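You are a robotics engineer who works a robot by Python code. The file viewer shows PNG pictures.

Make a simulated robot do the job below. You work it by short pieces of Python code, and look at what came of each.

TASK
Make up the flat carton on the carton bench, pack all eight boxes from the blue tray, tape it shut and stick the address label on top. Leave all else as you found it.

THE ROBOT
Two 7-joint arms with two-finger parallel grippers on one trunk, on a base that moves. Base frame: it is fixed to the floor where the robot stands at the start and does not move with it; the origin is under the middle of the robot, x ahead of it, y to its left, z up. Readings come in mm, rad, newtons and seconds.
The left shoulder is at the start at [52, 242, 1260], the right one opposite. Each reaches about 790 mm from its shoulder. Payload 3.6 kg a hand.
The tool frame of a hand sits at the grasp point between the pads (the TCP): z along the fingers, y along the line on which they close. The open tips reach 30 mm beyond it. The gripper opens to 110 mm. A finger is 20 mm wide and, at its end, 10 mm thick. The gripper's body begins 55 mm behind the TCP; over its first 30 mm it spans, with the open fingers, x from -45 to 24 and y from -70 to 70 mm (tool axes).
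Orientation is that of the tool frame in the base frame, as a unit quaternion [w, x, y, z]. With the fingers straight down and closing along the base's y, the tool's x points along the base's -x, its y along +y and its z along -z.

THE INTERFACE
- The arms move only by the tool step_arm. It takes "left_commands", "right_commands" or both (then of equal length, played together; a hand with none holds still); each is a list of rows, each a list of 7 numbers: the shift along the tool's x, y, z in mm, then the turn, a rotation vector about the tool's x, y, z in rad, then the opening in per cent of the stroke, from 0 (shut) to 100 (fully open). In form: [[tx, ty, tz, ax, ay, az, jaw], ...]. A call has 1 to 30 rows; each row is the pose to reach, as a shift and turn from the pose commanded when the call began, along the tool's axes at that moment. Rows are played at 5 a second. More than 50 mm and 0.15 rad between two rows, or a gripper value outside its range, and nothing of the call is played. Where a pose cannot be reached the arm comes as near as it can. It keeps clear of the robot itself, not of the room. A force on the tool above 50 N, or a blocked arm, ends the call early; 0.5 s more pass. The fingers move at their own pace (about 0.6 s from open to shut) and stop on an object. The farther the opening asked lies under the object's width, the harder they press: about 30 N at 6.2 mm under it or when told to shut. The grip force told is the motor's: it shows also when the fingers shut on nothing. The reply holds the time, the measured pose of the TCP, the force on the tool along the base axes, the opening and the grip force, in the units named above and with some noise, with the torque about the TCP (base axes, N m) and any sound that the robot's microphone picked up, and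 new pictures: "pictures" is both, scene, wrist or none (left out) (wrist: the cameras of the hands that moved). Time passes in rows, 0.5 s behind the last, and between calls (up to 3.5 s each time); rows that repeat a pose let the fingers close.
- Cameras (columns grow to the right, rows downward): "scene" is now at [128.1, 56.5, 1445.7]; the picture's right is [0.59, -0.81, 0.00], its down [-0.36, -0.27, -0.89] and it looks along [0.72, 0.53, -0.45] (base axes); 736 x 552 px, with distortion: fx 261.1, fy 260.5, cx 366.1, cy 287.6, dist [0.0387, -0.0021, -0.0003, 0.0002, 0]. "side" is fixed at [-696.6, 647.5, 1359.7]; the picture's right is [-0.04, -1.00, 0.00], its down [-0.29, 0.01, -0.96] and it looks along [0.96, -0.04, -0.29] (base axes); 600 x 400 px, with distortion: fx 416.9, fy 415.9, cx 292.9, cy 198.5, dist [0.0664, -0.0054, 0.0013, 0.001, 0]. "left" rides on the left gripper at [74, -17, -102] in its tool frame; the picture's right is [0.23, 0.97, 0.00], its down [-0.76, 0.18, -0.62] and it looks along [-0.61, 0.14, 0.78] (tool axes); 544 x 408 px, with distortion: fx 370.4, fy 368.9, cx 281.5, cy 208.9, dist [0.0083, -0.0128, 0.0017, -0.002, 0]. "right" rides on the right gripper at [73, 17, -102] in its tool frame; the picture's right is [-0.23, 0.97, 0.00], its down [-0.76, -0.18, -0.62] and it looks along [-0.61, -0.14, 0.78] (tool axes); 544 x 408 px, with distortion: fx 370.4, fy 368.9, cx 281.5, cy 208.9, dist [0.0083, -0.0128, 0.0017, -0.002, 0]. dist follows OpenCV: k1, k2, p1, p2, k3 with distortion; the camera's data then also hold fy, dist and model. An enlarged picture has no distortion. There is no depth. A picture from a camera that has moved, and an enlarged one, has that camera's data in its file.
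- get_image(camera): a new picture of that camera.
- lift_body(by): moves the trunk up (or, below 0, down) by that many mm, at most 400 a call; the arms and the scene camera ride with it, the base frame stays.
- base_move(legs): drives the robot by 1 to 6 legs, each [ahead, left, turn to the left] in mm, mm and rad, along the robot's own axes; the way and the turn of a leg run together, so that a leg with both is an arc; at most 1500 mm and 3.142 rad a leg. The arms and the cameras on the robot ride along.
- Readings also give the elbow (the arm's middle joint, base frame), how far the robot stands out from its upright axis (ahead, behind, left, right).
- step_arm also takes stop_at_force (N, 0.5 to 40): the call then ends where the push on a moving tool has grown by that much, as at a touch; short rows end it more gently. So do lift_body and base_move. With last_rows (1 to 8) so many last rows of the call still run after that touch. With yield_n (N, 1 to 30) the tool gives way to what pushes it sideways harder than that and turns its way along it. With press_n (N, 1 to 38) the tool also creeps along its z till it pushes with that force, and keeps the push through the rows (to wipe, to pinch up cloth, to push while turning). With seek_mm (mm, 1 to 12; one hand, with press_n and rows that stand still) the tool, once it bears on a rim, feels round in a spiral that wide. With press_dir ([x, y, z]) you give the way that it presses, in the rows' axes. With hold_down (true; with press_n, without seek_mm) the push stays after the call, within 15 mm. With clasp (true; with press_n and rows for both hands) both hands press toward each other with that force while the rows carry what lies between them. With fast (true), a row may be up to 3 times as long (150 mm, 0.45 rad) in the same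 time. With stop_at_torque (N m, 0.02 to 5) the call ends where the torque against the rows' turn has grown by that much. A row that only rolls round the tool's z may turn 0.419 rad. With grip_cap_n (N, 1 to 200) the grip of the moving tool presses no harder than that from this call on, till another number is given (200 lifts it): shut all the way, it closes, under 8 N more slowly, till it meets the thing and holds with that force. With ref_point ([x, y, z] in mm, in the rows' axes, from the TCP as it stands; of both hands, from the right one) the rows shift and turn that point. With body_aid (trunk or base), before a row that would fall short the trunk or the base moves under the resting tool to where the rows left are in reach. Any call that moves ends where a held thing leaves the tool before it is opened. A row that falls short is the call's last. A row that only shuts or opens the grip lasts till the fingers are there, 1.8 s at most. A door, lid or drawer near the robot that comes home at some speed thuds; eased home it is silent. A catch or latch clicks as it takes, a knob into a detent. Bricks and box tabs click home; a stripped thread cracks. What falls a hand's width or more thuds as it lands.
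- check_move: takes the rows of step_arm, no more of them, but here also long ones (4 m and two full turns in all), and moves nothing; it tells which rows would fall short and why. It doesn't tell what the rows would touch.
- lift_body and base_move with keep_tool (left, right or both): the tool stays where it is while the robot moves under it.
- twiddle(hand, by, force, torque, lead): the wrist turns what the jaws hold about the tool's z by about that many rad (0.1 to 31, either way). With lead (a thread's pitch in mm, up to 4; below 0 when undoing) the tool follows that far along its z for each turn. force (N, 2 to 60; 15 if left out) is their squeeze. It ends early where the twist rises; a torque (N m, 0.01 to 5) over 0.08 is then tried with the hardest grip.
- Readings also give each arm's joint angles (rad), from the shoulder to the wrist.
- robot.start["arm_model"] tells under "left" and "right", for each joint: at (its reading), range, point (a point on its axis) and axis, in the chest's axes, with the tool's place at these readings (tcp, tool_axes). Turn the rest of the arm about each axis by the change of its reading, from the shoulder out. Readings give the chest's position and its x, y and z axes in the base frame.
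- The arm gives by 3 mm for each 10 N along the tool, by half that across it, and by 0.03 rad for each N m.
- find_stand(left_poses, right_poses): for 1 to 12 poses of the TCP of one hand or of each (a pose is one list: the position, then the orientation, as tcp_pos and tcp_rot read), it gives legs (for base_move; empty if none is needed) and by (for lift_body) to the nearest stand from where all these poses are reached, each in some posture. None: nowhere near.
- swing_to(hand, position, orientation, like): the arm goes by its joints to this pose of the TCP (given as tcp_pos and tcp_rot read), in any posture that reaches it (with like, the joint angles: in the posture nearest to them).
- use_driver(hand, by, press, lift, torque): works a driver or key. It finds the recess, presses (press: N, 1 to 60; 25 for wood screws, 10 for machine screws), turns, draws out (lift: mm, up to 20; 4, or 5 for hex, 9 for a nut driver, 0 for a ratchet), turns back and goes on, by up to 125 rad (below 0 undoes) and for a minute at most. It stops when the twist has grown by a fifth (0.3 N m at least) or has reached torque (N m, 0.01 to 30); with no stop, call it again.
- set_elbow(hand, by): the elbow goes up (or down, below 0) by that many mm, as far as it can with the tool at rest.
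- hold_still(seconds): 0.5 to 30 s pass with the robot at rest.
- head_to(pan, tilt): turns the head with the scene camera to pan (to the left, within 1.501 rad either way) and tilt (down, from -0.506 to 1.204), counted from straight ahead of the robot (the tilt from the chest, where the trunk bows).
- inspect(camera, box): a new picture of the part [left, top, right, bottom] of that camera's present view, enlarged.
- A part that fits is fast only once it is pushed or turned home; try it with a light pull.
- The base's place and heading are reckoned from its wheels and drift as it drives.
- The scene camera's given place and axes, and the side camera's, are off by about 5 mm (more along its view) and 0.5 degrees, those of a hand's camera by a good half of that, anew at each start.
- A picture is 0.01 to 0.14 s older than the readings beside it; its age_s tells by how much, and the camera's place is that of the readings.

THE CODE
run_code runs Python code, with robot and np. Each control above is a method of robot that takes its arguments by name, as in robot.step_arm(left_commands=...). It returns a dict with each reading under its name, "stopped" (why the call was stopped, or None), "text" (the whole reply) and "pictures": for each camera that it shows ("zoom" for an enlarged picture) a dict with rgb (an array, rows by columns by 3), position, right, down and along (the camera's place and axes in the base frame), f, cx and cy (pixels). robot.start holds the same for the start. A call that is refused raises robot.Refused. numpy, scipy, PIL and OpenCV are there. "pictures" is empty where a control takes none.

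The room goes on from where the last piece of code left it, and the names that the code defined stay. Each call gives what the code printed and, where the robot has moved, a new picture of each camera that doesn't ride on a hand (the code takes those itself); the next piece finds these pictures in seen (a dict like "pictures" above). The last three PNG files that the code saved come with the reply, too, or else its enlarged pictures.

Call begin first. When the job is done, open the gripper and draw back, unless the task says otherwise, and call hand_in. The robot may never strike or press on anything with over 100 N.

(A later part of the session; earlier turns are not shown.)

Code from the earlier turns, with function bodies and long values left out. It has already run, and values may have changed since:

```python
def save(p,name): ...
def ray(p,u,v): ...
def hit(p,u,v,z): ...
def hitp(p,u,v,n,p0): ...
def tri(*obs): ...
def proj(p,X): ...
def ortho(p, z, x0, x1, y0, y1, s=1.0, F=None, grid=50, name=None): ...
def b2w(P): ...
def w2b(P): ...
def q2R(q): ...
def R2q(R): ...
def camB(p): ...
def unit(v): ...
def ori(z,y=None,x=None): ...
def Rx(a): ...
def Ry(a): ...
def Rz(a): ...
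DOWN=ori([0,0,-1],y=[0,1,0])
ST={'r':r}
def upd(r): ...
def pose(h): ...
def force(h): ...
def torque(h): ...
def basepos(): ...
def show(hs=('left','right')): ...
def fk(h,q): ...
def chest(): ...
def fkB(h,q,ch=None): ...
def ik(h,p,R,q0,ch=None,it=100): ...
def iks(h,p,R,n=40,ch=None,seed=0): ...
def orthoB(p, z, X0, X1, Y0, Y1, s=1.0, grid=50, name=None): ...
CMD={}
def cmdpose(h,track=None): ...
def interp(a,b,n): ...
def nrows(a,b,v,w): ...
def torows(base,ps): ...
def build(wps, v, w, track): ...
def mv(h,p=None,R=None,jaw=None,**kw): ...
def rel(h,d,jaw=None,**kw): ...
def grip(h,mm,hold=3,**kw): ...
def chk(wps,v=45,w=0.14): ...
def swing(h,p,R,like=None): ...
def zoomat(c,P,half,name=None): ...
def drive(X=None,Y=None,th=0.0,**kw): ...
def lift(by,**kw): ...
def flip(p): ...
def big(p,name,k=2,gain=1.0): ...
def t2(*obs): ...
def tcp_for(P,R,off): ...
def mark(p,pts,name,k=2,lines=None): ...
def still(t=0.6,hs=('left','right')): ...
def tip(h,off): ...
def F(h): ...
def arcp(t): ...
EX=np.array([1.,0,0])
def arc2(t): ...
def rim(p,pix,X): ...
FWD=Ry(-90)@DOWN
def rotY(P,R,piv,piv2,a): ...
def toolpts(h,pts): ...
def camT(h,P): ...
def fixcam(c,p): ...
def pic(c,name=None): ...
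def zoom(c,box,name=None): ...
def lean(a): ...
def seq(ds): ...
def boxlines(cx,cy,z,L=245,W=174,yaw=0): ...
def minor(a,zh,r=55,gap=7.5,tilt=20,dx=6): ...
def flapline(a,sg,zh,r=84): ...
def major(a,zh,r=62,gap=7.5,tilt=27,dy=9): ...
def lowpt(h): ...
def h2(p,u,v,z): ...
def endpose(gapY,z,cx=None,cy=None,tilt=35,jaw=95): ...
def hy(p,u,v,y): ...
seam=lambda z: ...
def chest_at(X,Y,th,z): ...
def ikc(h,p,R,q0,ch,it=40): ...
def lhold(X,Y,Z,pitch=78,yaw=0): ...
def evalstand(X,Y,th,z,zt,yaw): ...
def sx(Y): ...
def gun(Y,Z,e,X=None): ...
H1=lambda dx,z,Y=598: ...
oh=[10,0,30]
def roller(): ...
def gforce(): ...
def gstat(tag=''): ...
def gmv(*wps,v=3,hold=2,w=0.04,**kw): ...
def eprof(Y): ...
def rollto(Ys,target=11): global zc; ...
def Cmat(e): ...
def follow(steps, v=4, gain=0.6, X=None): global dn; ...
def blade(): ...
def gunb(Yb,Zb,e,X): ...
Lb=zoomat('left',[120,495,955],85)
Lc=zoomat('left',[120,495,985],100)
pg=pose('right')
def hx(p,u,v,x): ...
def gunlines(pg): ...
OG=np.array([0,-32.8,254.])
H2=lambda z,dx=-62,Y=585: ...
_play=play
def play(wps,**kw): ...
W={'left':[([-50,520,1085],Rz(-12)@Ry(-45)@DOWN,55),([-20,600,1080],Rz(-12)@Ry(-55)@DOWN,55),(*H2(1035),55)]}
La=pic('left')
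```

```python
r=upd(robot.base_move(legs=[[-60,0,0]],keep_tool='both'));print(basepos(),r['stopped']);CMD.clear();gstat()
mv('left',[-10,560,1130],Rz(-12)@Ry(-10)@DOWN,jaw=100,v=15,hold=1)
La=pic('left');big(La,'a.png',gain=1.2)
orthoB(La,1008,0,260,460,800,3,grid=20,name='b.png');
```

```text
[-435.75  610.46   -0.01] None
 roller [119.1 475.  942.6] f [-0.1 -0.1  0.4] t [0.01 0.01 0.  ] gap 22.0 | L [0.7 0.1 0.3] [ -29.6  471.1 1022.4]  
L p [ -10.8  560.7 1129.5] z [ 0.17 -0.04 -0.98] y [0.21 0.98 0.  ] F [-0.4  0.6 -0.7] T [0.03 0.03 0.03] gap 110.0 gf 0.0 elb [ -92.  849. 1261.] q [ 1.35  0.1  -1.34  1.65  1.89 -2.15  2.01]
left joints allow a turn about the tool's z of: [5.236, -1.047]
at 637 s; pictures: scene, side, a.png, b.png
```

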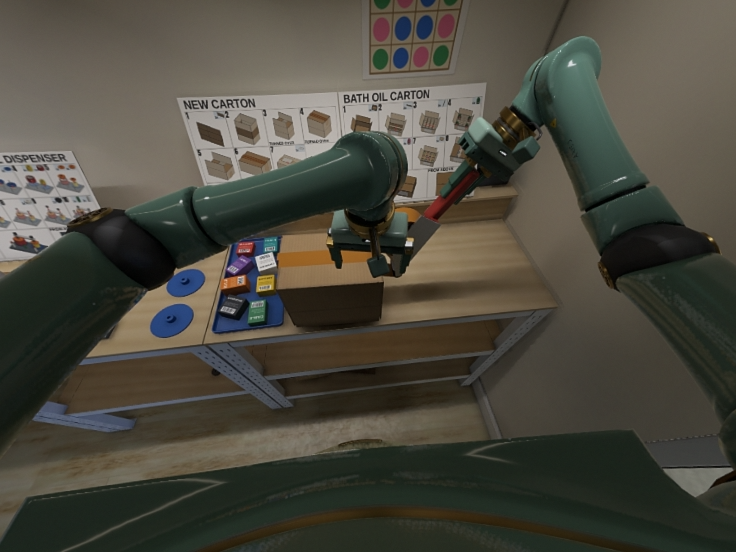

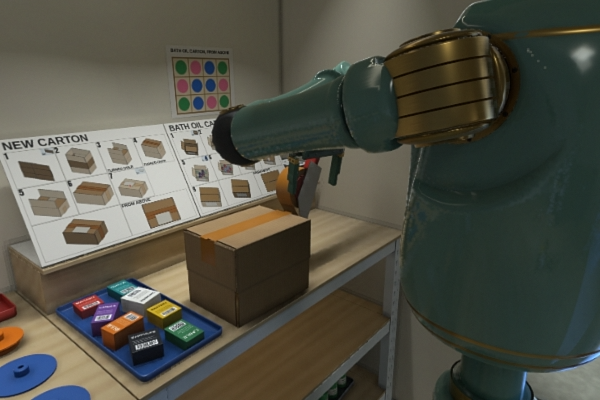

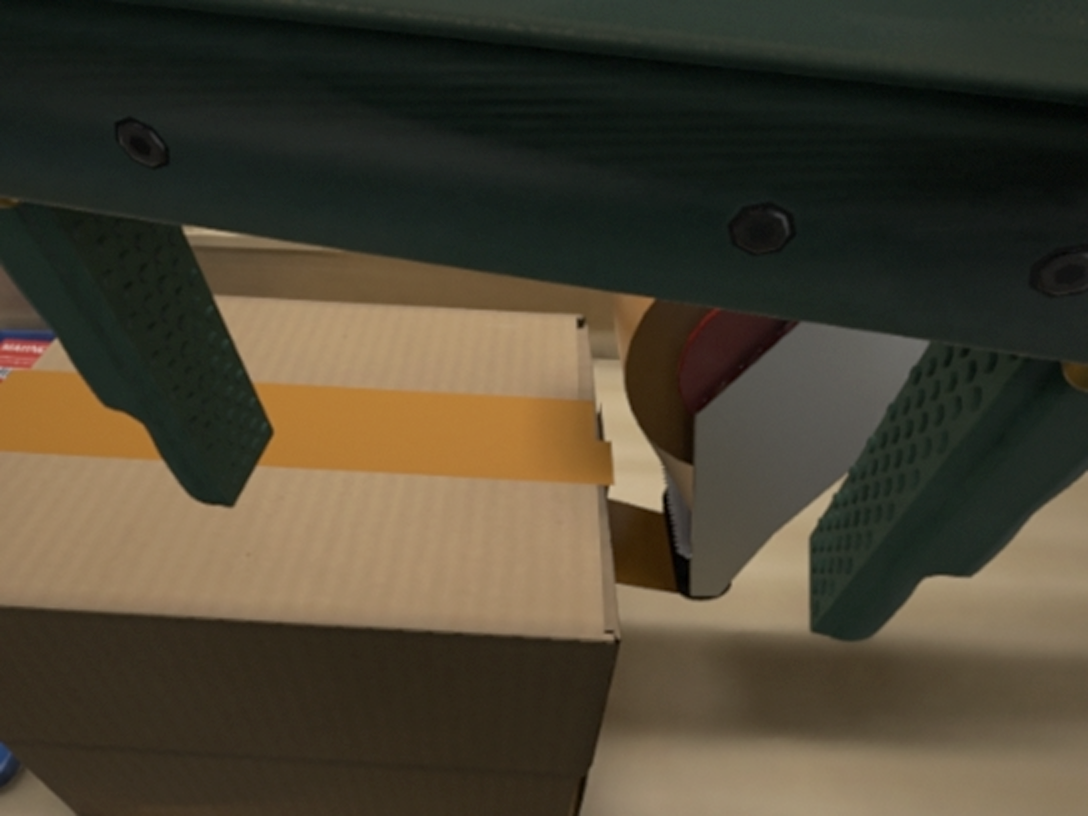

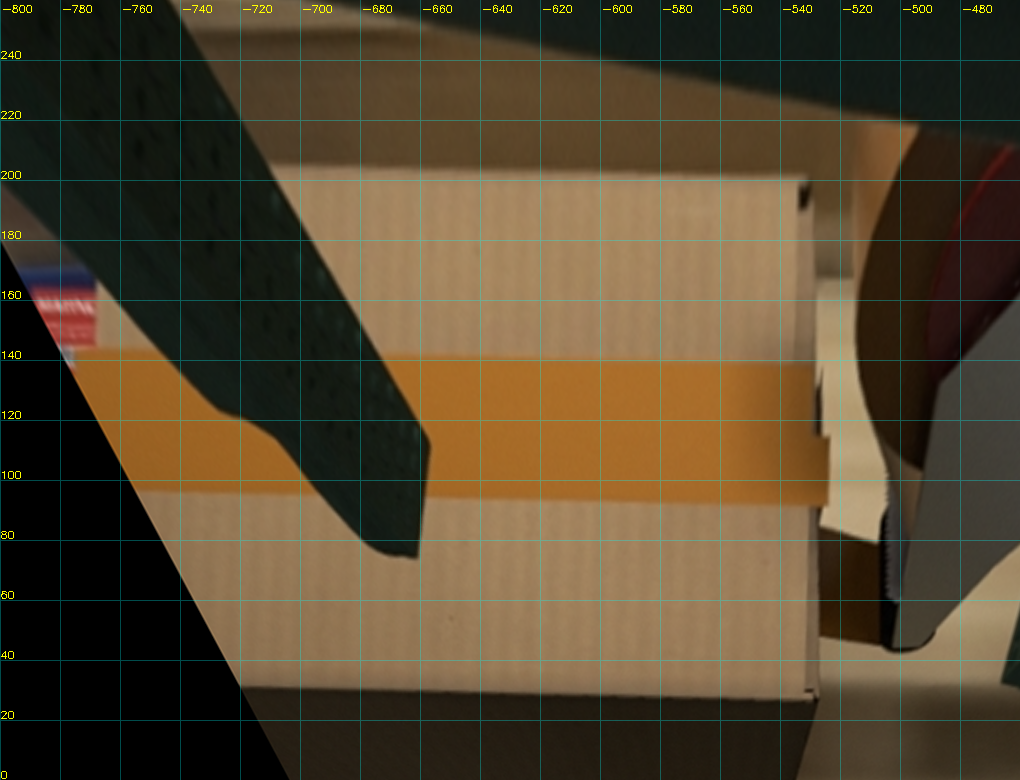

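```python
mv('left',[-25,475,1020],Rz(0)@Ry(-45)@DOWN,v=14,hold=1)
pg=pose('right')
Lc=zoomat('left',[120,505,985],100)
mark(Lc,None,'a.png',lines=gunlines(pg)+[[[28,528,907],[28,528,1005],[201,529.5,1005]]])
print(roller(),blade())
```

```text
L p [ -22.1  474.8 1021.1] z [ 0.7   0.   -0.71] y [0. 1. 0.] F [ 0.2  0.3 -0.7] T [-0.01  0.03 -0.01] gap 110.0 gf 0.0 elb [-133.  761. 1192.] q [ 1.12 -0.18 -1.71  1.49  0.99 -2.01  2.41]
left joints allow a turn about the tool's z of: [5.585, -1.047]
[118.85 474.65 942.67] [118.96 490.68 966.15]
at 639 s; pictures: scene, side, a.png
```

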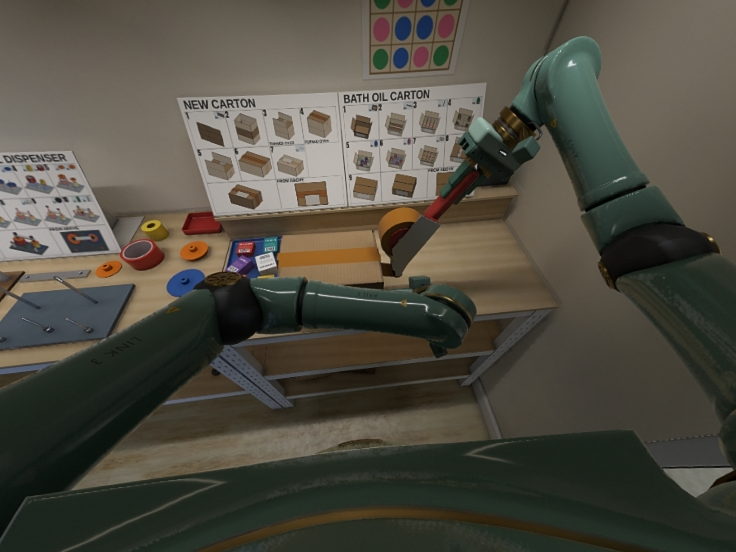

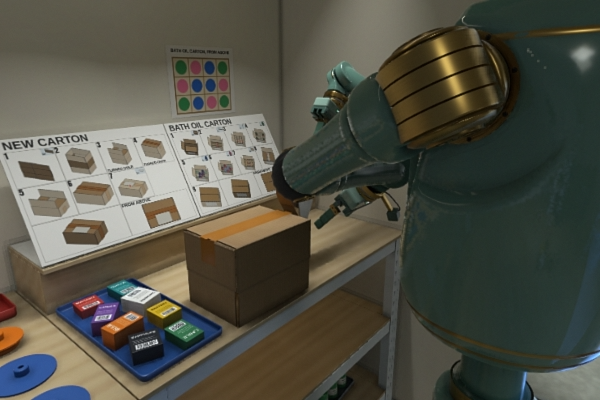

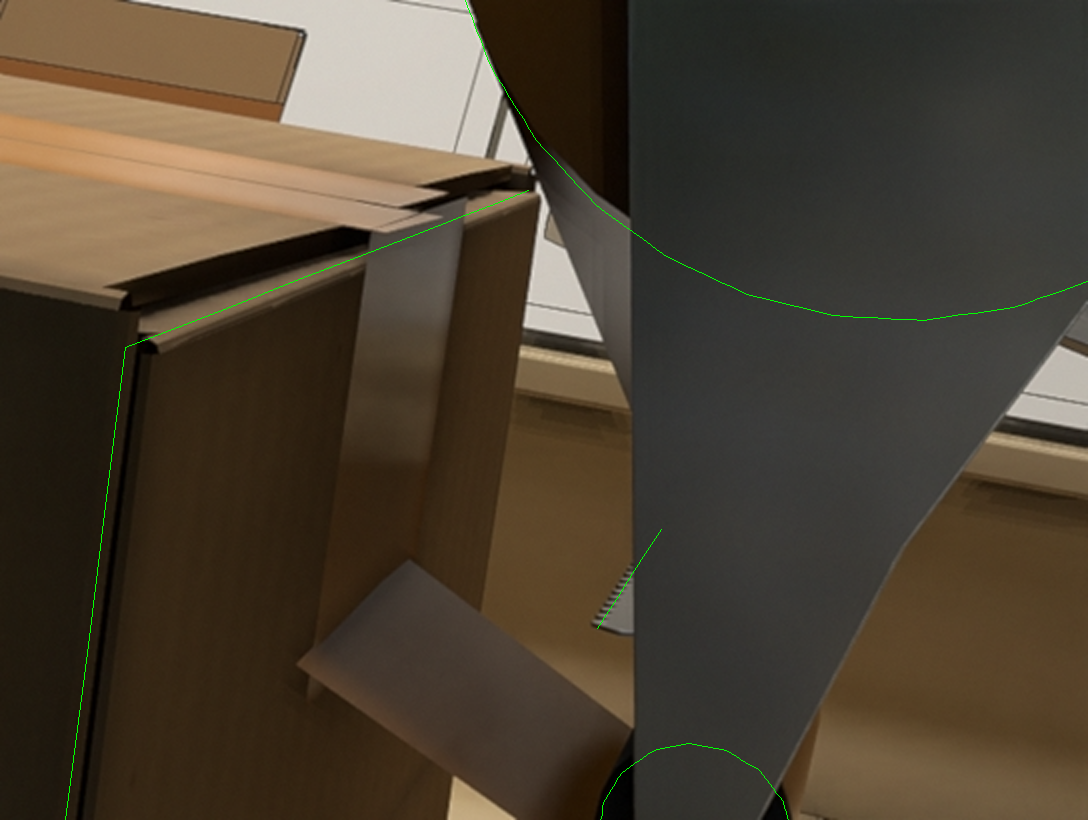

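```python
YR=525.;YL=770.;XR=115.;XL=121.
H2=lambda z,dx=-62,Y=610:lhold(sx(Y)+dx,Y,z,58,-12)
W={'left':[([-25,490,1080],Rz(-5)@Ry(-45)@DOWN,55),([-10,615,1080],Rz(-12)@Ry(-55)@DOWN,55),(*H2(1035),55),(*H2(1012),55)]}
chk(W)
def presshold(N=17):
    for i in range(14):
        if F('left')[2]>N: return True
        rel('left',[0,0,-1.5],track=True,hold=2,quiet=True)
    return False
play(W,v=14,hold=2)
ok=np.linalg.norm(tip('left',oh)-[sx(610)-62,610,1012])<5 and presshold();gstat(ok)
if ok:
  CMD['right']=pose('right')
  for e,Yb,Zb in((126,505,985),(126,517,989),(126,521,989),(126,524,989),(126,527,989),(126,530,989),(126,533,989),(126,536,989)):
    play({'right':[gunb(Yb,Zb,e,116)]},v=3,w=0.03,track=True,hold=2,quiet=True);gstat((e,Yb,blade().round(1)))
    if np.linalg.norm(gforce()[0])>6 or ('heard' in ST['r']['text'] and 'rip' not in ST['r']['text']): break
Z=zoomat('scene',[120,520,1000],50,'b.png')
```

```text
every row is in reach
L p [  33.2  617.  1037.1] z [ 0.83 -0.18 -0.53] y [ 0.21  0.98 -0.01] F [-0.8  0.5  0. ] T [-0.02  0.01 -0.03] gap 61.3 gf 0.1 elb [-114.  925. 1220.] q [ 1.24  0.35 -1.86  1.92  0.53 -1.65  2.25]
left joints allow a turn about the tool's z of: [5.934, -2.094]
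True roller [116.9 475.3 943.8] f [ 0.1 -0.2 -0.2] t [ 0.02 -0.01 -0.02] gap 22.0 | L [ 0.   0.8 20.3] [  53.2  611.4 1008.8]  
(126, 505, array([118. , 504.3, 984.3])) roller [118.1 490.1 959.7] f [-0.7  0.   0.7] t [ 0.01 -0.01 -0.04] gap 22.0 | L [ 0.1 -0.1 20. ] [  53.2  611.2 1008.8]  
(126, 517, array([119.1, 516.8, 987.1])) roller [119.2 502.6 962.5] f [ 0.6 -0.1  0.2] t [ 0.01 -0.01  0.  ] gap 22.0 | L [-0.   1.2 19.1] [  53.2  611.2 1008.8]  
(126, 521, array([118.1, 520.2, 987.6])) roller [118.2 506.  963. ] f [0.6 0.7 0.3] t [-0.03 -0.01  0.  ] gap 22.0 | L [ 0.6  0.3 19.5] [  53.2  611.2 1008.8]  
(126, 524, array([119.1, 523.4, 987.2])) roller [119.3 509.1 962.6] f [ 0.3 -0.3 -0.9] t [ 0.01 -0.   -0.02] gap 22.0 | L [ 0.1  0.2 19.4] [  53.2  611.2 1008.8]  
(126, 527, array([116.7, 523.6, 985.7])) roller [116.7 509.1 961.3] f [ 0.4 -1.5  1.3] t [-0.25  0.04  0.08] gap 22.0 | L [ 0.7  0.8 21.1] [  53.1  611.1 1008.8]  ['heard: snap']
(126, 530, array([118.9, 524.8, 984.8])) roller [119.  510.1 960.4] f [-0.3 -3.2  1.7] t [-0.51  0.    0.06] gap 22.0 | L [ 0.   0.  19.9] [  53.1  611.  1008.8]  
(126, 533, array([118.9, 523.9, 983.5])) roller [119.1 509.1 959.3] f [-0.1 -5.1  2.3] t [-0.76  0.05  0.14] gap 22.0 | L [ 0.5  0.2 19.1] [  52.2  610.2 1007.7]  
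(126, 536, array([116.9, 525.1, 983.3])) roller [117.1 510.1 959.1] f [-0.1 -7.1  3.2] t [-0.97  0.09  0.18] gap 22.0 | L [-0.4  0.1 19.8] [  52.1  610.  1007.7]
at 658 s; pictures: scene, side, b.png
```

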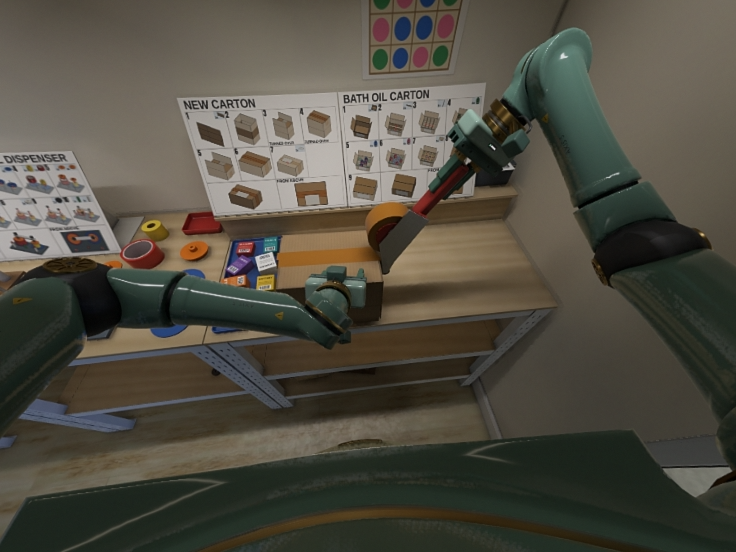

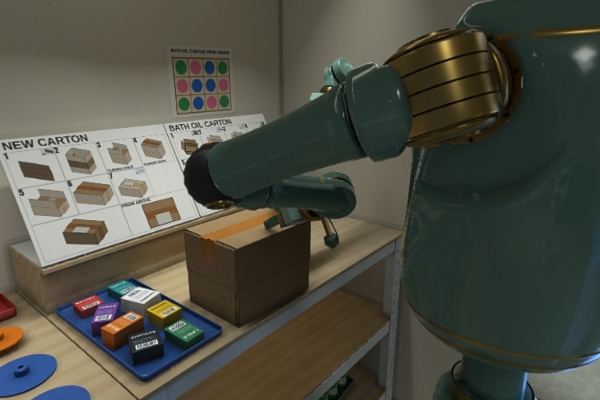

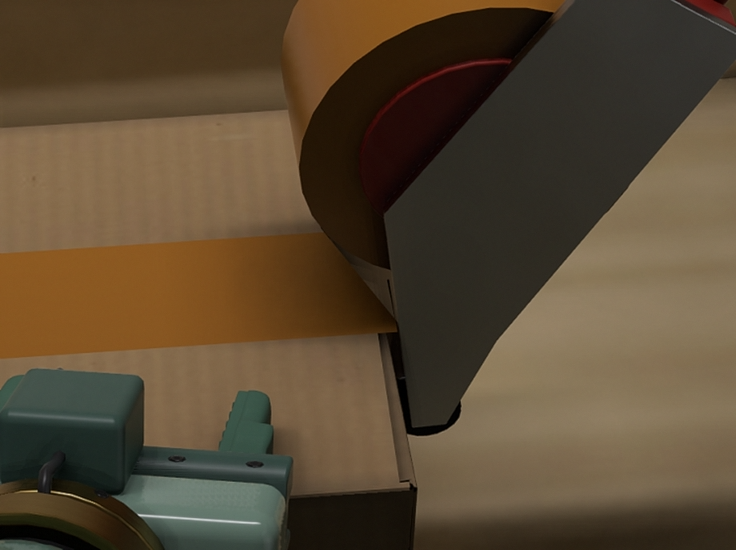

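```python
def heard(): return [l[7:] for l in ST['r']['text'].split('\n') if l.startswith('heard')]
play({'right':[gunb(524,987,126,116),gunb(510,987,126,116),gunb(470,990,122,116)]},v=5,w=0.03,track=True,hold=2,quiet=True);gstat('back')
rel('left',[0,0,9],v=2,track=True,hold=1,quiet=True)
play({'left':[([-10,610,1075],Rz(-12)@Ry(-55)@DOWN,80),([-20,490,1075],Rz(0)@Ry(-45)@DOWN,100),([-25,465,1020],Rz(3)@Ry(-42)@DOWN,100)]},v=15,hold=1,quiet=True)
Lc=zoomat('left',[120,500,975],100);big(Lc,'a.png',gain=1.3)
```

```text
back roller [118.6 453.8 965.5] f [ 0.3 -0.6  0.5] t [ 0.02 -0.04  0.  ] gap 22.0 | L [-0.4 -0.2 19.2] [  52.1  610.6 1007.7]
at 666 s; pictures: scene, side, a.png
```

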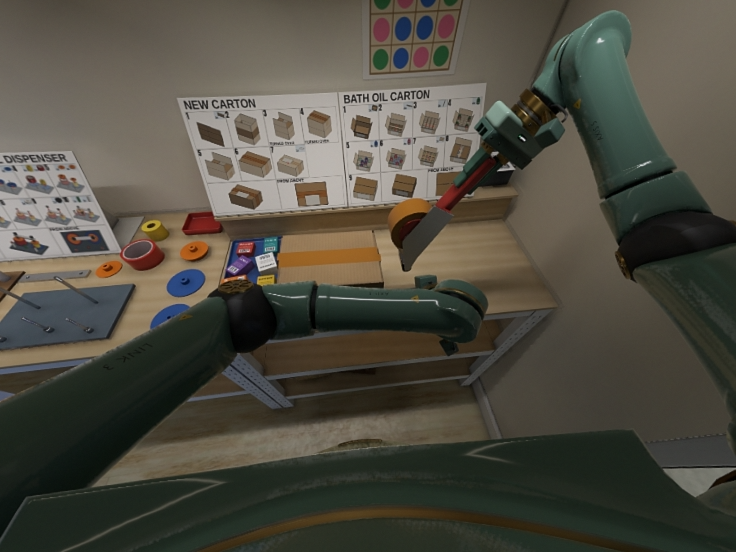

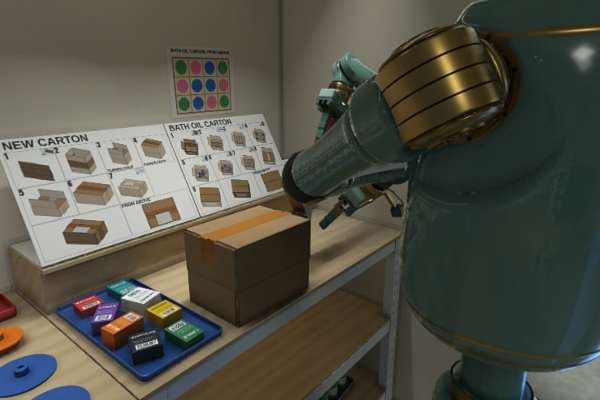

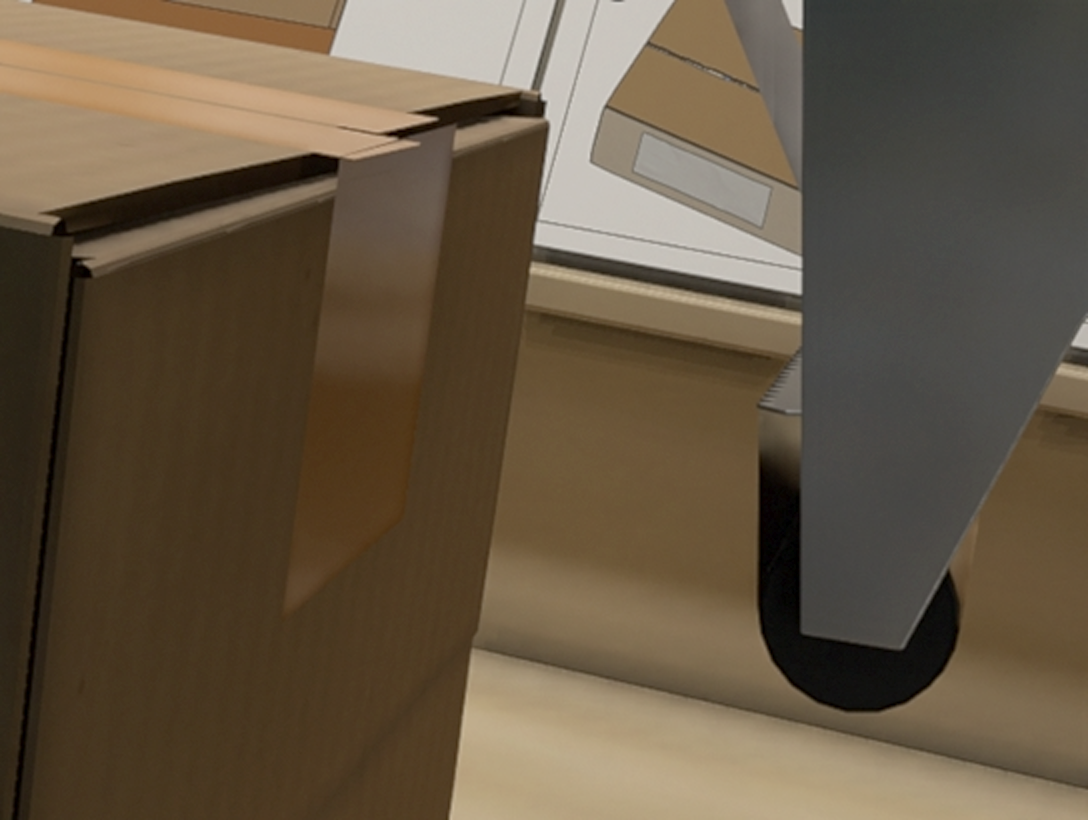

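```python
play({'left':[([-20,520,1085],Rz(-5)@Ry(-35)@DOWN,60),([0,820,1130],DOWN,0)]},v=22,quiet=True)
W={'right':[gun(380,990,105,80),([20,340,1230],DOWN)]};chk(W);play(W,v=16,w=0.08,quiet=True)
drive(-500,610,th=None)
W={'right':[([20,330,1200],Ry(-25)@DOWN),([25,310,1110],Ry(-60)@DOWN),([45,290,1000],FWD)]}
chk(W);play(W,v=15,w=0.08,hold=1)
lift(-100);show()
```

```text
every row is in reach
base [-501.93  613.66   -0.02] None
every row is in reach
R p [ 44.8 289.3 994.6] z [ 1.   -0.   -0.02] y [0. 1. 0.] F [-0.4 -0.9 -3.5] T [-0.07  0.56 -0.03] gap 22.0 gf 30.0 elb [-431.  258. 1049.] q [ 0.09  0.38 -0.2   1.52 -1.52 -0.19  2.  ]
right joints allow a turn about the tool's z of: [0.873, -6.109]
chest [-463.39  609.41 1242.1 ] None
L p [ -63.7  819.4 1029.5] z [-0. -0. -1.] y [ 0.  1. -0.] F [-0.  -0.1 -0.1] T [0.01 0.01 0.03] gap 0.0 gf 23.3 elb [-216. 1066. 1227.] q [ 1.62  0.87 -1.58  1.98  2.12 -1.87  1.72]
R p [ 43.7 289.9 897.1] z [1.   0.   0.01] y [-0.  1.  0.] F [ 0.1 -0.3 -4.1] T [-0.08  0.55  0.03] gap 22.0 gf 30.1 elb [-428.  249.  954.] q [ 0.08  0.42 -0.22  1.58 -1.63 -0.25  2.16]
at 681 s; pictures: scene, side
```

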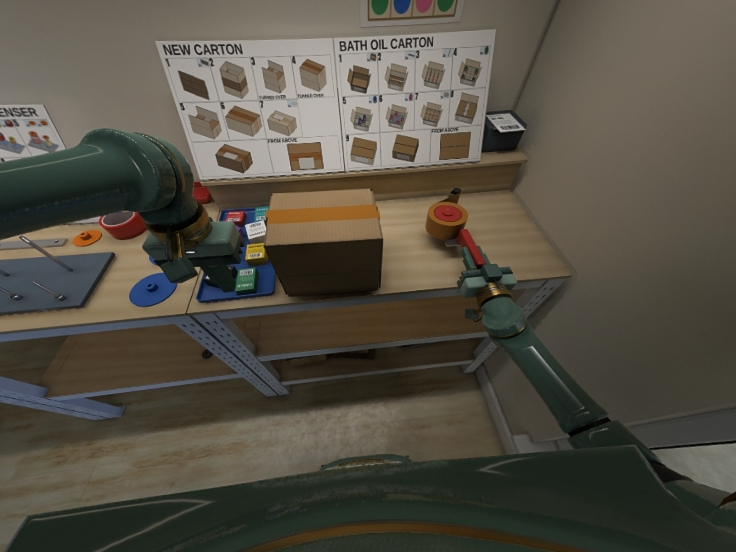

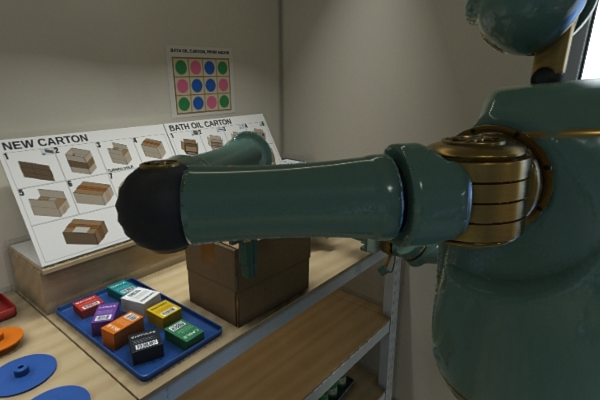

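```python
def setdown_gun(P):
    mv('right',[P[0],P[1],854],FWD,v=6,hold=2,quiet=True)
    for i in range(12):
        if F('right')[2]>-1.2: break
        rel('right',[0,0,-1.2],track=True,hold=2,quiet=True);print(pose('right')[0].round(1),F('right').round(1),torque('right'))
    grip('right',46,hold=4,quiet=True)
setdown_gun([56,288])
rel('right',[-85,0,2],v=10,hold=1)
Hb=pic('right');big(Hb,'a.png')
W={'right':[([-45,293,880],Ry(-70)@DOWN),([-45,300,1000],Ry(-35)@DOWN),([20,380,1100],DOWN,95)]};chk(W)
```

```text
R p [-29.  288.8 859.2] z [ 1.    0.   -0.01] y [-0.    1.   -0.01] F [ 0.7  0.5 -0.4] T [-0.01 -0.01 -0.01] gap 45.8 gf 0.1 elb [-483.  219.  967.] q [-0.11  0.52 -0.3   1.65 -1.75 -0.46  2.45]
right joints allow a turn about the tool's z of: [0.524, -6.109]
every row is in reach
at 687 s; pictures: scene, side, a.png
```

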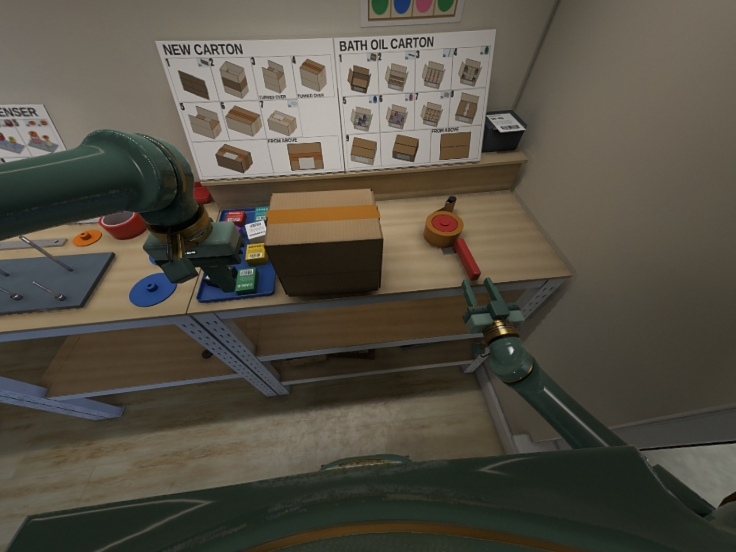

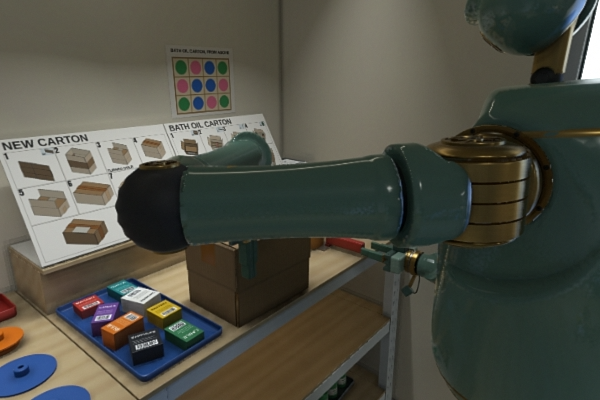

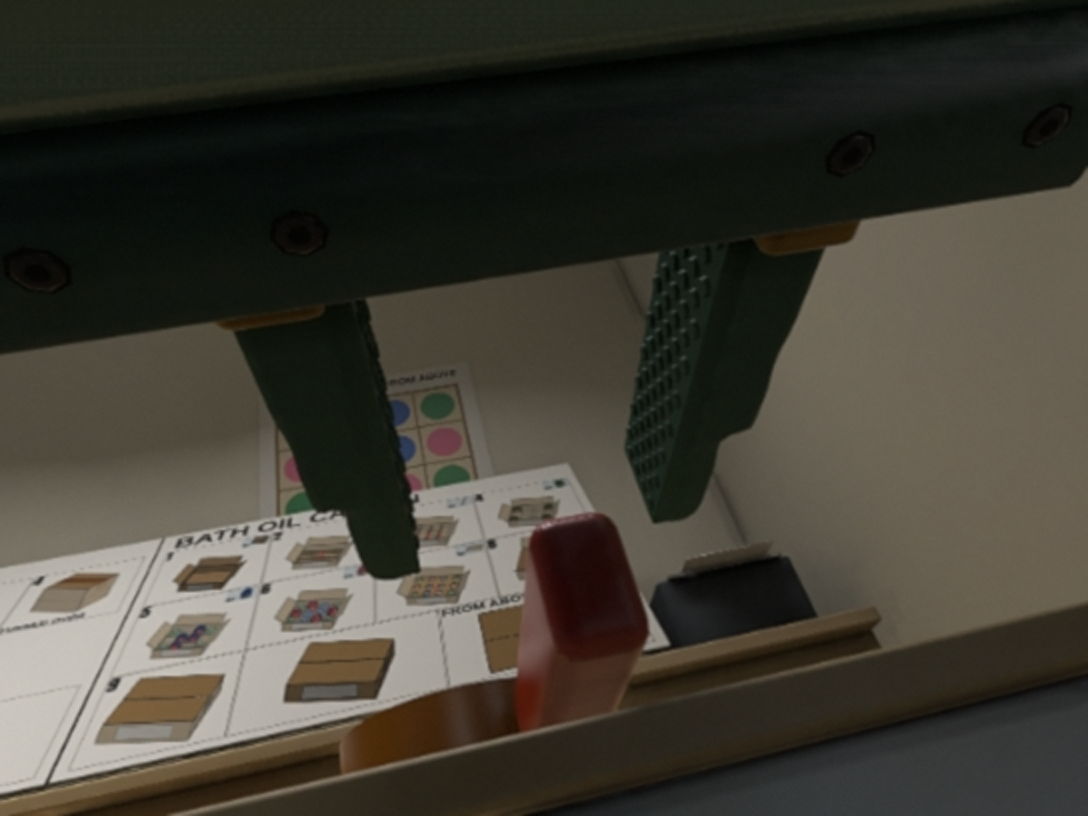

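```python
play(W,v=20,quiet=True)
play({'left':[([-40,860,1110],DOWN,95)],'right':[([0,380,1110],DOWN,95)]},quiet=True)
drive(-410,605,th=0);r=upd(robot.head_to(pan=0,tilt=0.85))
CX,CY=117.,647.
play(seq([endpose(215,1110,tilt=30)]),v=22)
PR=pic('right');PL=pic('left')
mark(PR,None,'a.png',lines=[boxlines(CX,CY,1006,245.5,176)]);mark(PL,None,'b.png',lines=[boxlines(CX,CY,1006,245.5,176)])
```

```text
base [-405.38  599.74   -0.01] None
L p [ 117.   886.3 1130.7] z [ 0.   -0.51 -0.86] y [ 1. -0.  0.] F [ 0.4  0.3 -0.3] T [-0.04 -0.01  0.  ] gap 104.5 gf 0.1 elb [-144. 1076. 1209.] q [ 1.43  0.94 -1.02  1.46  2.52 -2.   -0.36]
R p [ 117.6  406.2 1132.3] z [-0.    0.5  -0.87] y [-1.   -0.01  0.  ] F [-0.3  0.6  0.2] T [-0.02 -0.03 -0.02] gap 104.8 gf 0.1 elb [-102.  208. 1138.] q [ 1.2   0.53 -0.56  1.5   2.39 -2.43  0.12]
left joints allow a turn about the tool's z of: [3.316, -3.84] | right joints allow a turn about the tool's z of: [3.84, -3.316]
at 699 s; pictures: scene, side, a.png, b.png
```

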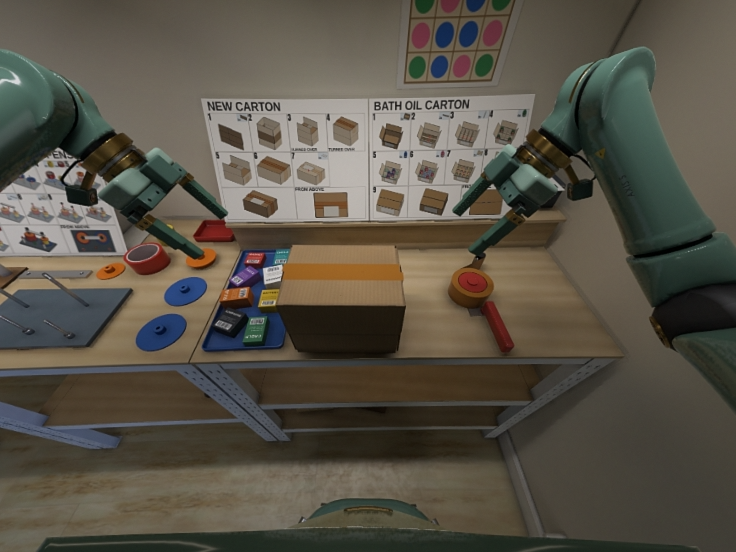

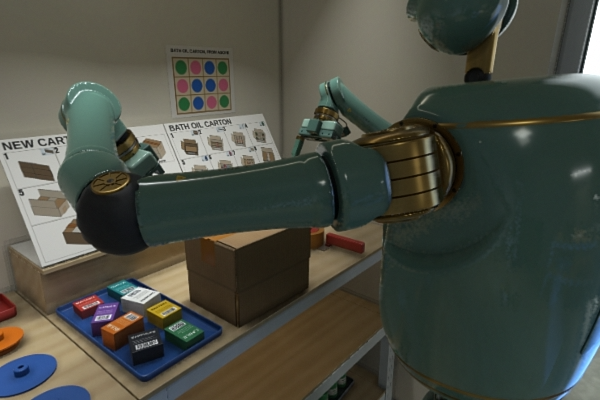

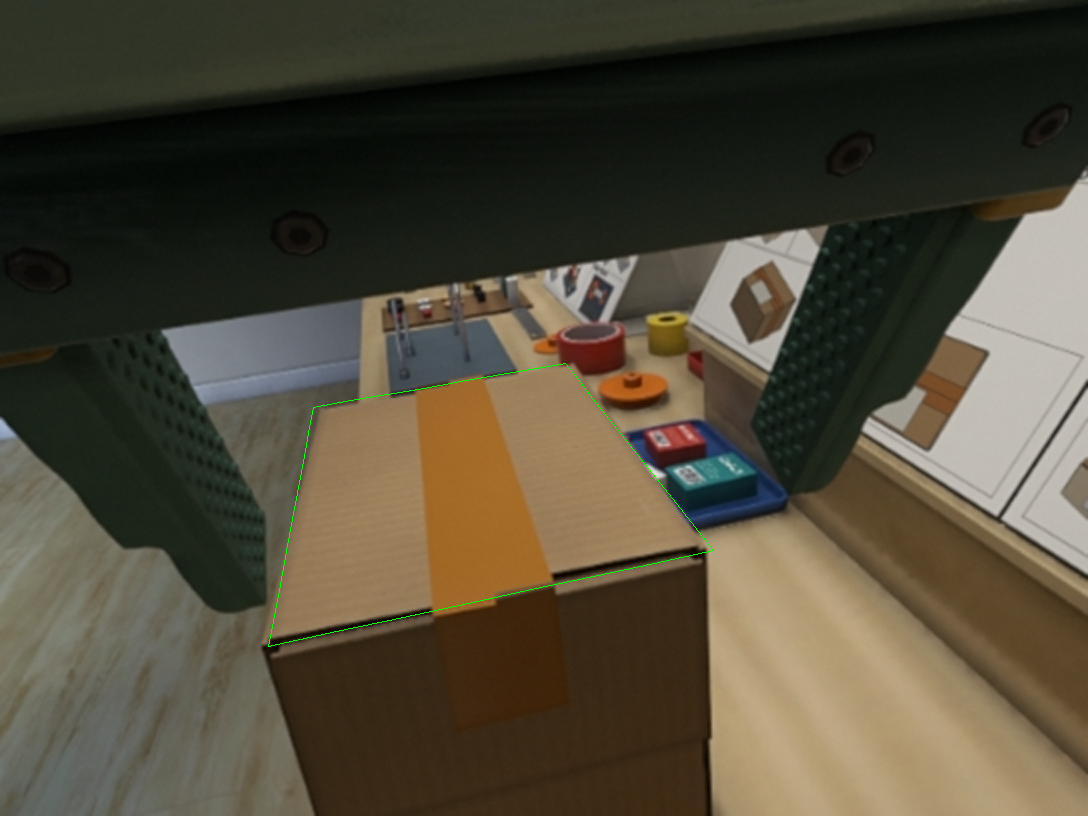

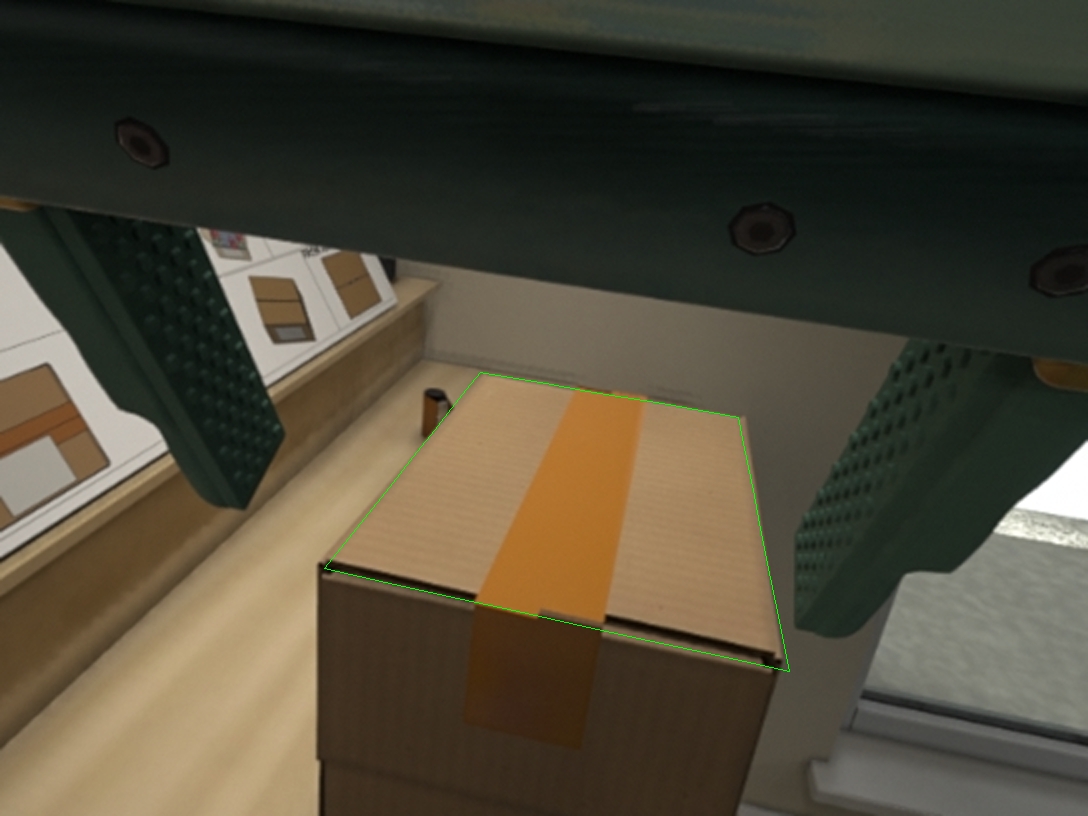

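```python
def clasp(gapY,c,pitch,tilt=35,jaw=50):
    out={}
    for h,sg in(('left',1),('right',-1)):
        R_=Ry(-pitch)@Rx(-sg*tilt)@Rz(-sg*90)@DOWN
        out[h]=(tcp_for(np.array(c,float)+[0,sg*gapY,0],R_,[-10,0,30]),R_,jaw)
    return out
c0=np.array([117,647,957.])
P0=65
app=[clasp(190,c0+[-10,0,70],P0*0.6),clasp(150,c0,P0),clasp(128,c0,P0)]
def turn1(g):
    L=[clasp(g,c0+[0,0,15],P0),clasp(g,[117,590,985],P0)]
    for a in range(10,91,10):
        r_=np.radians(a);zmin=137*np.cos(r_)+88*np.sin(r_)
        L.append(clasp(g,[117+18*a/90,590,820+zmin+(25 if a<80 else 12)],P0-a))
    return L
chk(seq(app+turn1(121)))
```

```text
every row is in reach
at 699 s; pictures: scene, side
```

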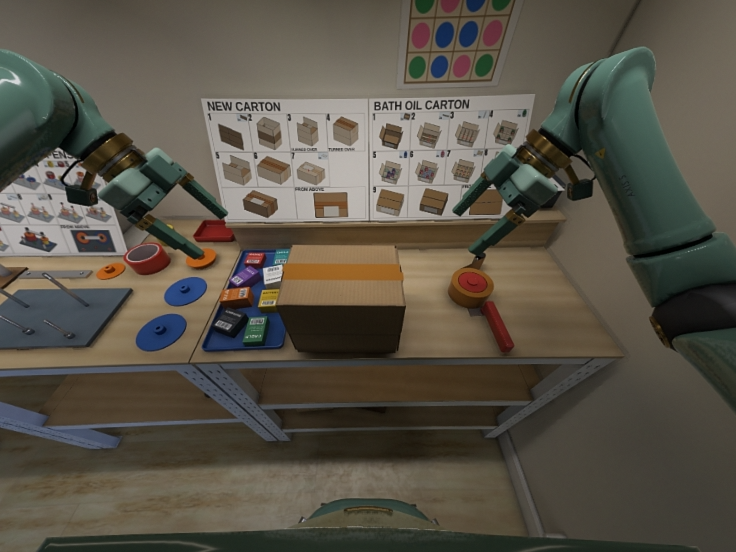

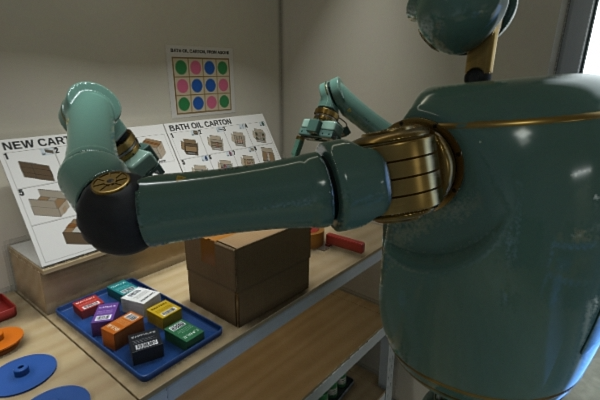

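```python
play(seq(app),v=16,hold=1)
for g in (125,123,121.5,120,118.5,117,115.5):
    play(seq([clasp(g,c0,P0)]),v=3,track=True,hold=3,quiet=True)
    print(g,F('left').round(1),F('right').round(1))
    if min(F('left')[1],-F('right')[1])>7: break
G=g
Z=zoom('scene',[220,170,500,390],'b.png')
```

```text
L p [ 99.5 801.7 967.7] z [ 0.74 -0.57 -0.35] y [0.42 0.   0.91] F [ 1.1 -0.5  0.4] T [-0.04 -0.02  0.  ] gap 54.7 gf 0.1 elb [-276. 1081. 1049.] q [ 0.32  0.92 -0.59  1.99  0.86 -0.43 -1.08]
R p [ 99.7 495.7 964.2] z [ 0.75  0.57 -0.35] y [-0.42  0.   -0.91] F [0.5 1.  0.1] T [ 0.01  0.01 -0.02] gap 54.8 gf 0.2 elb [-315.  385.  931.] q [ 0.14 -0.08 -0.05  1.98  0.97 -1.19 -1.68]
left joints allow a turn about the tool's z of: [4.363, -4.712] | right joints allow a turn about the tool's z of: [0.0, -4.363]
125 [-0.  -0.4  0. ] [ 0.4 -0.1  0.6]
123 [0.1 1.5 0.8] [-1.  -3.2  0.6]
121.5 [1.  5.1 0.5] [-0.3 -5.2 -0.7]
120 [ 0.1  9.1 -0.5] [-0.7 -8.2  0. ]
at 707 s; pictures: scene, side, b.png
```

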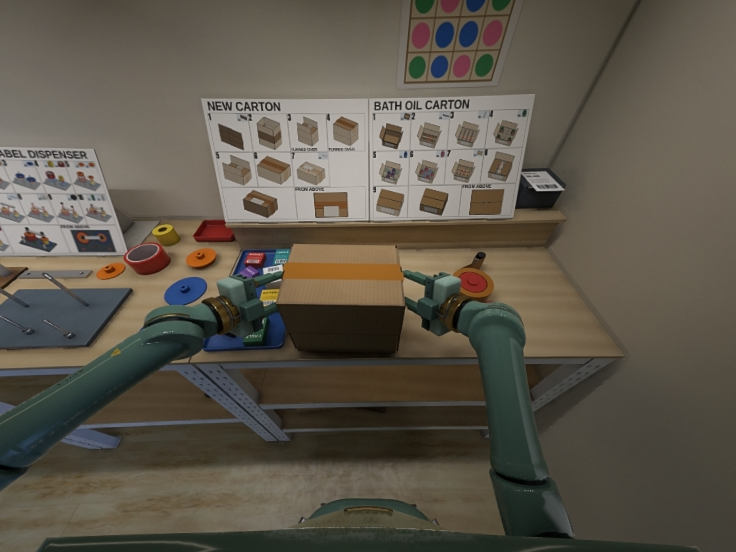

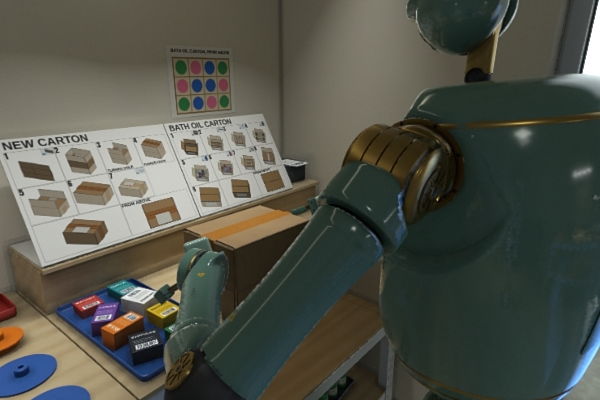

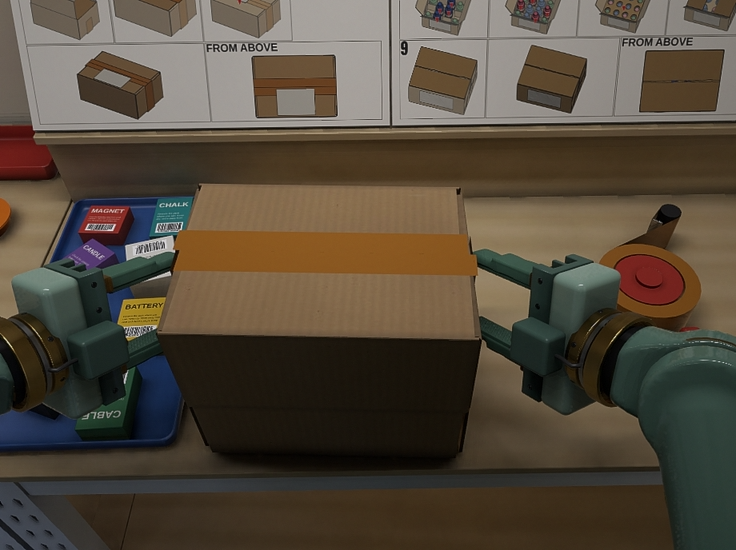

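```python
n=len(turn1(G))
for i in range(n):
    play(seq([turn1(G)[i]]),v=8,w=0.05,track=True,hold=1,quiet=True)
    sq=(F('left')[1]-F('right')[1])/2
    print(i,round(G,1),F('left').round(1),F('right').round(1))
    if ST['r']['stopped'] or 'short by' in ST['r']['text']: break
    G-=float(np.clip((8.5-sq)*0.25,-1,1))
show()
Z=zoom('scene',[220,170,500,390],'b.png')
```

```text
0 120 [-0.  10.3  0.1] [  0.5 -10.1  -0.8]
1 120.4 [-0.   8.8 -0.4] [-0.3 -8.8 -0.2]
2 120.5 [0.8 6.8 0.6] [ 0.3 -7.2 -0.2]
3 120.1 [-0.2  8.7 -1. ] [ 1.  -7.7 -0.6]
4 120.1 [ 0.8  7.4 -0.1] [-0.2 -7.8  0. ]
5 119.8 [ 0.5 10.1  0.2] [  0.4 -10.3  -0.2]
6 120.3 [ 1.4  7.8 -0.8] [-0.4 -7.9 -1. ]
7 120.1 [-0.2  7.7 -0.3] [ 0.1 -7.4 -0.1]
8 119.9 [0.1 7.7 0.5] [ 0.1 -7.3 -0.6]
9 119.6 [-0.4  8.8  0.5] [-0.7 -7.8 -0.9]
10 119.6 [0.1 9.1 1. ] [ 0.1 -8.8  0.1]
L p [142.4 739.4 936.8] z [-0.35 -0.57 -0.75] y [ 0.91  0.   -0.42] F [0.1 9.1 1. ] T [ 0.13 -0.03 -0.12] gap 54.7 gf 0.1 elb [ -70.  913. 1115.] q [ 1.19  0.33 -0.98  0.76  2.36 -2.05 -0.4 ]
R p [142.8 440.8 936.9] z [-0.35  0.57 -0.75] y [-0.91  0.    0.42] F [ 0.1 -8.8  0.1] T [-0.14  0.01  0.17] gap 54.9 gf 0.0 elb [ -81.  316. 1098.] q [ 1.1   0.16 -0.42  0.66  2.04 -2.41 -0.29]
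left joints allow a turn about the tool's z of: [2.793, -3.665] | right joints allow a turn about the tool's z of: [3.491, -2.793]
at 722 s; pictures: scene, side, b.png
```

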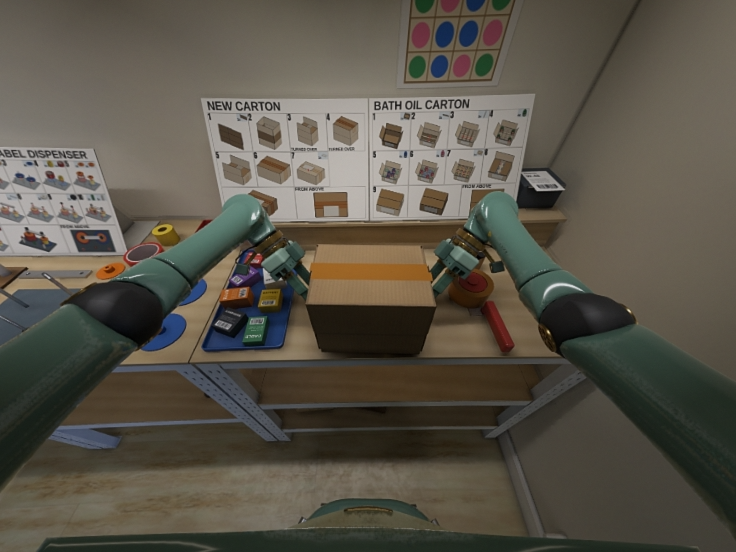

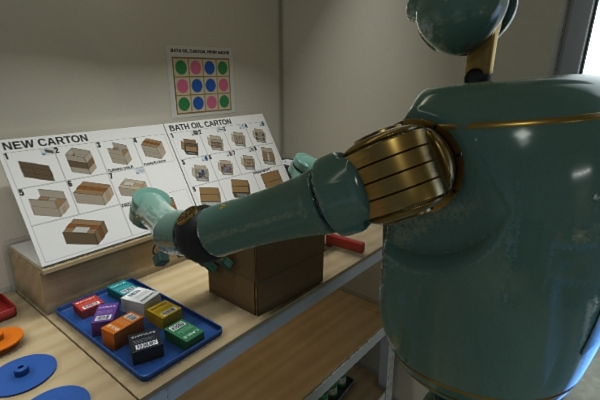

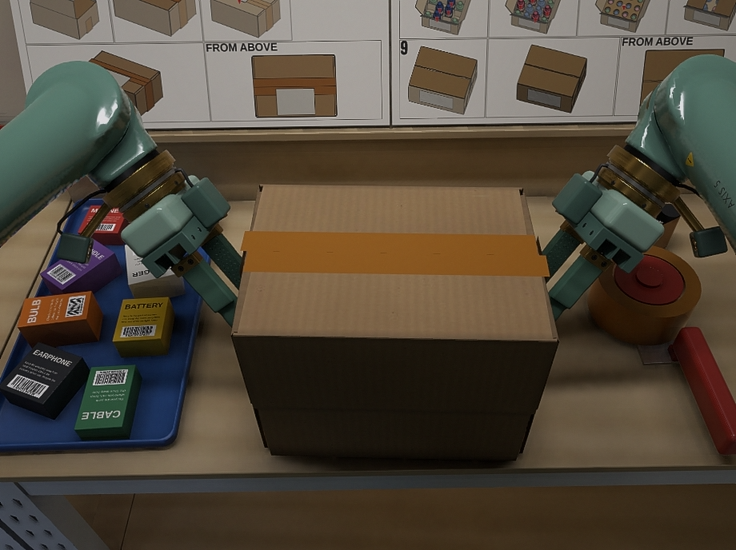

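```python
Za=zoom('side',[190,230,340,330],'a.png')
cN=np.array([135,590,920.])
play(seq([clasp(G,cN+[0,0,20],P0-90)]),v=4,track=True,hold=4)
Zb=zoom('side',[190,230,340,330],'b.png')
PR=pic('right');big(PR,'c.png',gain=1.3)
```

```text
L p [143.2 740.2 956.7] z [-0.35 -0.57 -0.75] y [ 0.91  0.   -0.42] F [ 0.2  8.3 -0.6] T [ 0.09  0.02 -0.12] gap 54.7 gf 0.4 elb [ -72.  921. 1121.] q [ 1.21  0.36 -0.99  0.82  2.4  -2.08 -0.34]
R p [142.2 442.  956.4] z [-0.34  0.57 -0.75] y [-0.91  0.    0.42] F [-1.3 -9.1  0.2] T [-0.1   0.03  0.17] gap 54.9 gf 0.0 elb [ -80.  312. 1099.] q [ 1.11  0.18 -0.44  0.73  2.13 -2.47 -0.18]
left joints allow a turn about the tool's z of: [2.967, -3.491] | right joints allow a turn about the tool's z of: [3.491, -2.967]
at 724 s; pictures: scene, side, a.png, b.png, c.png
```

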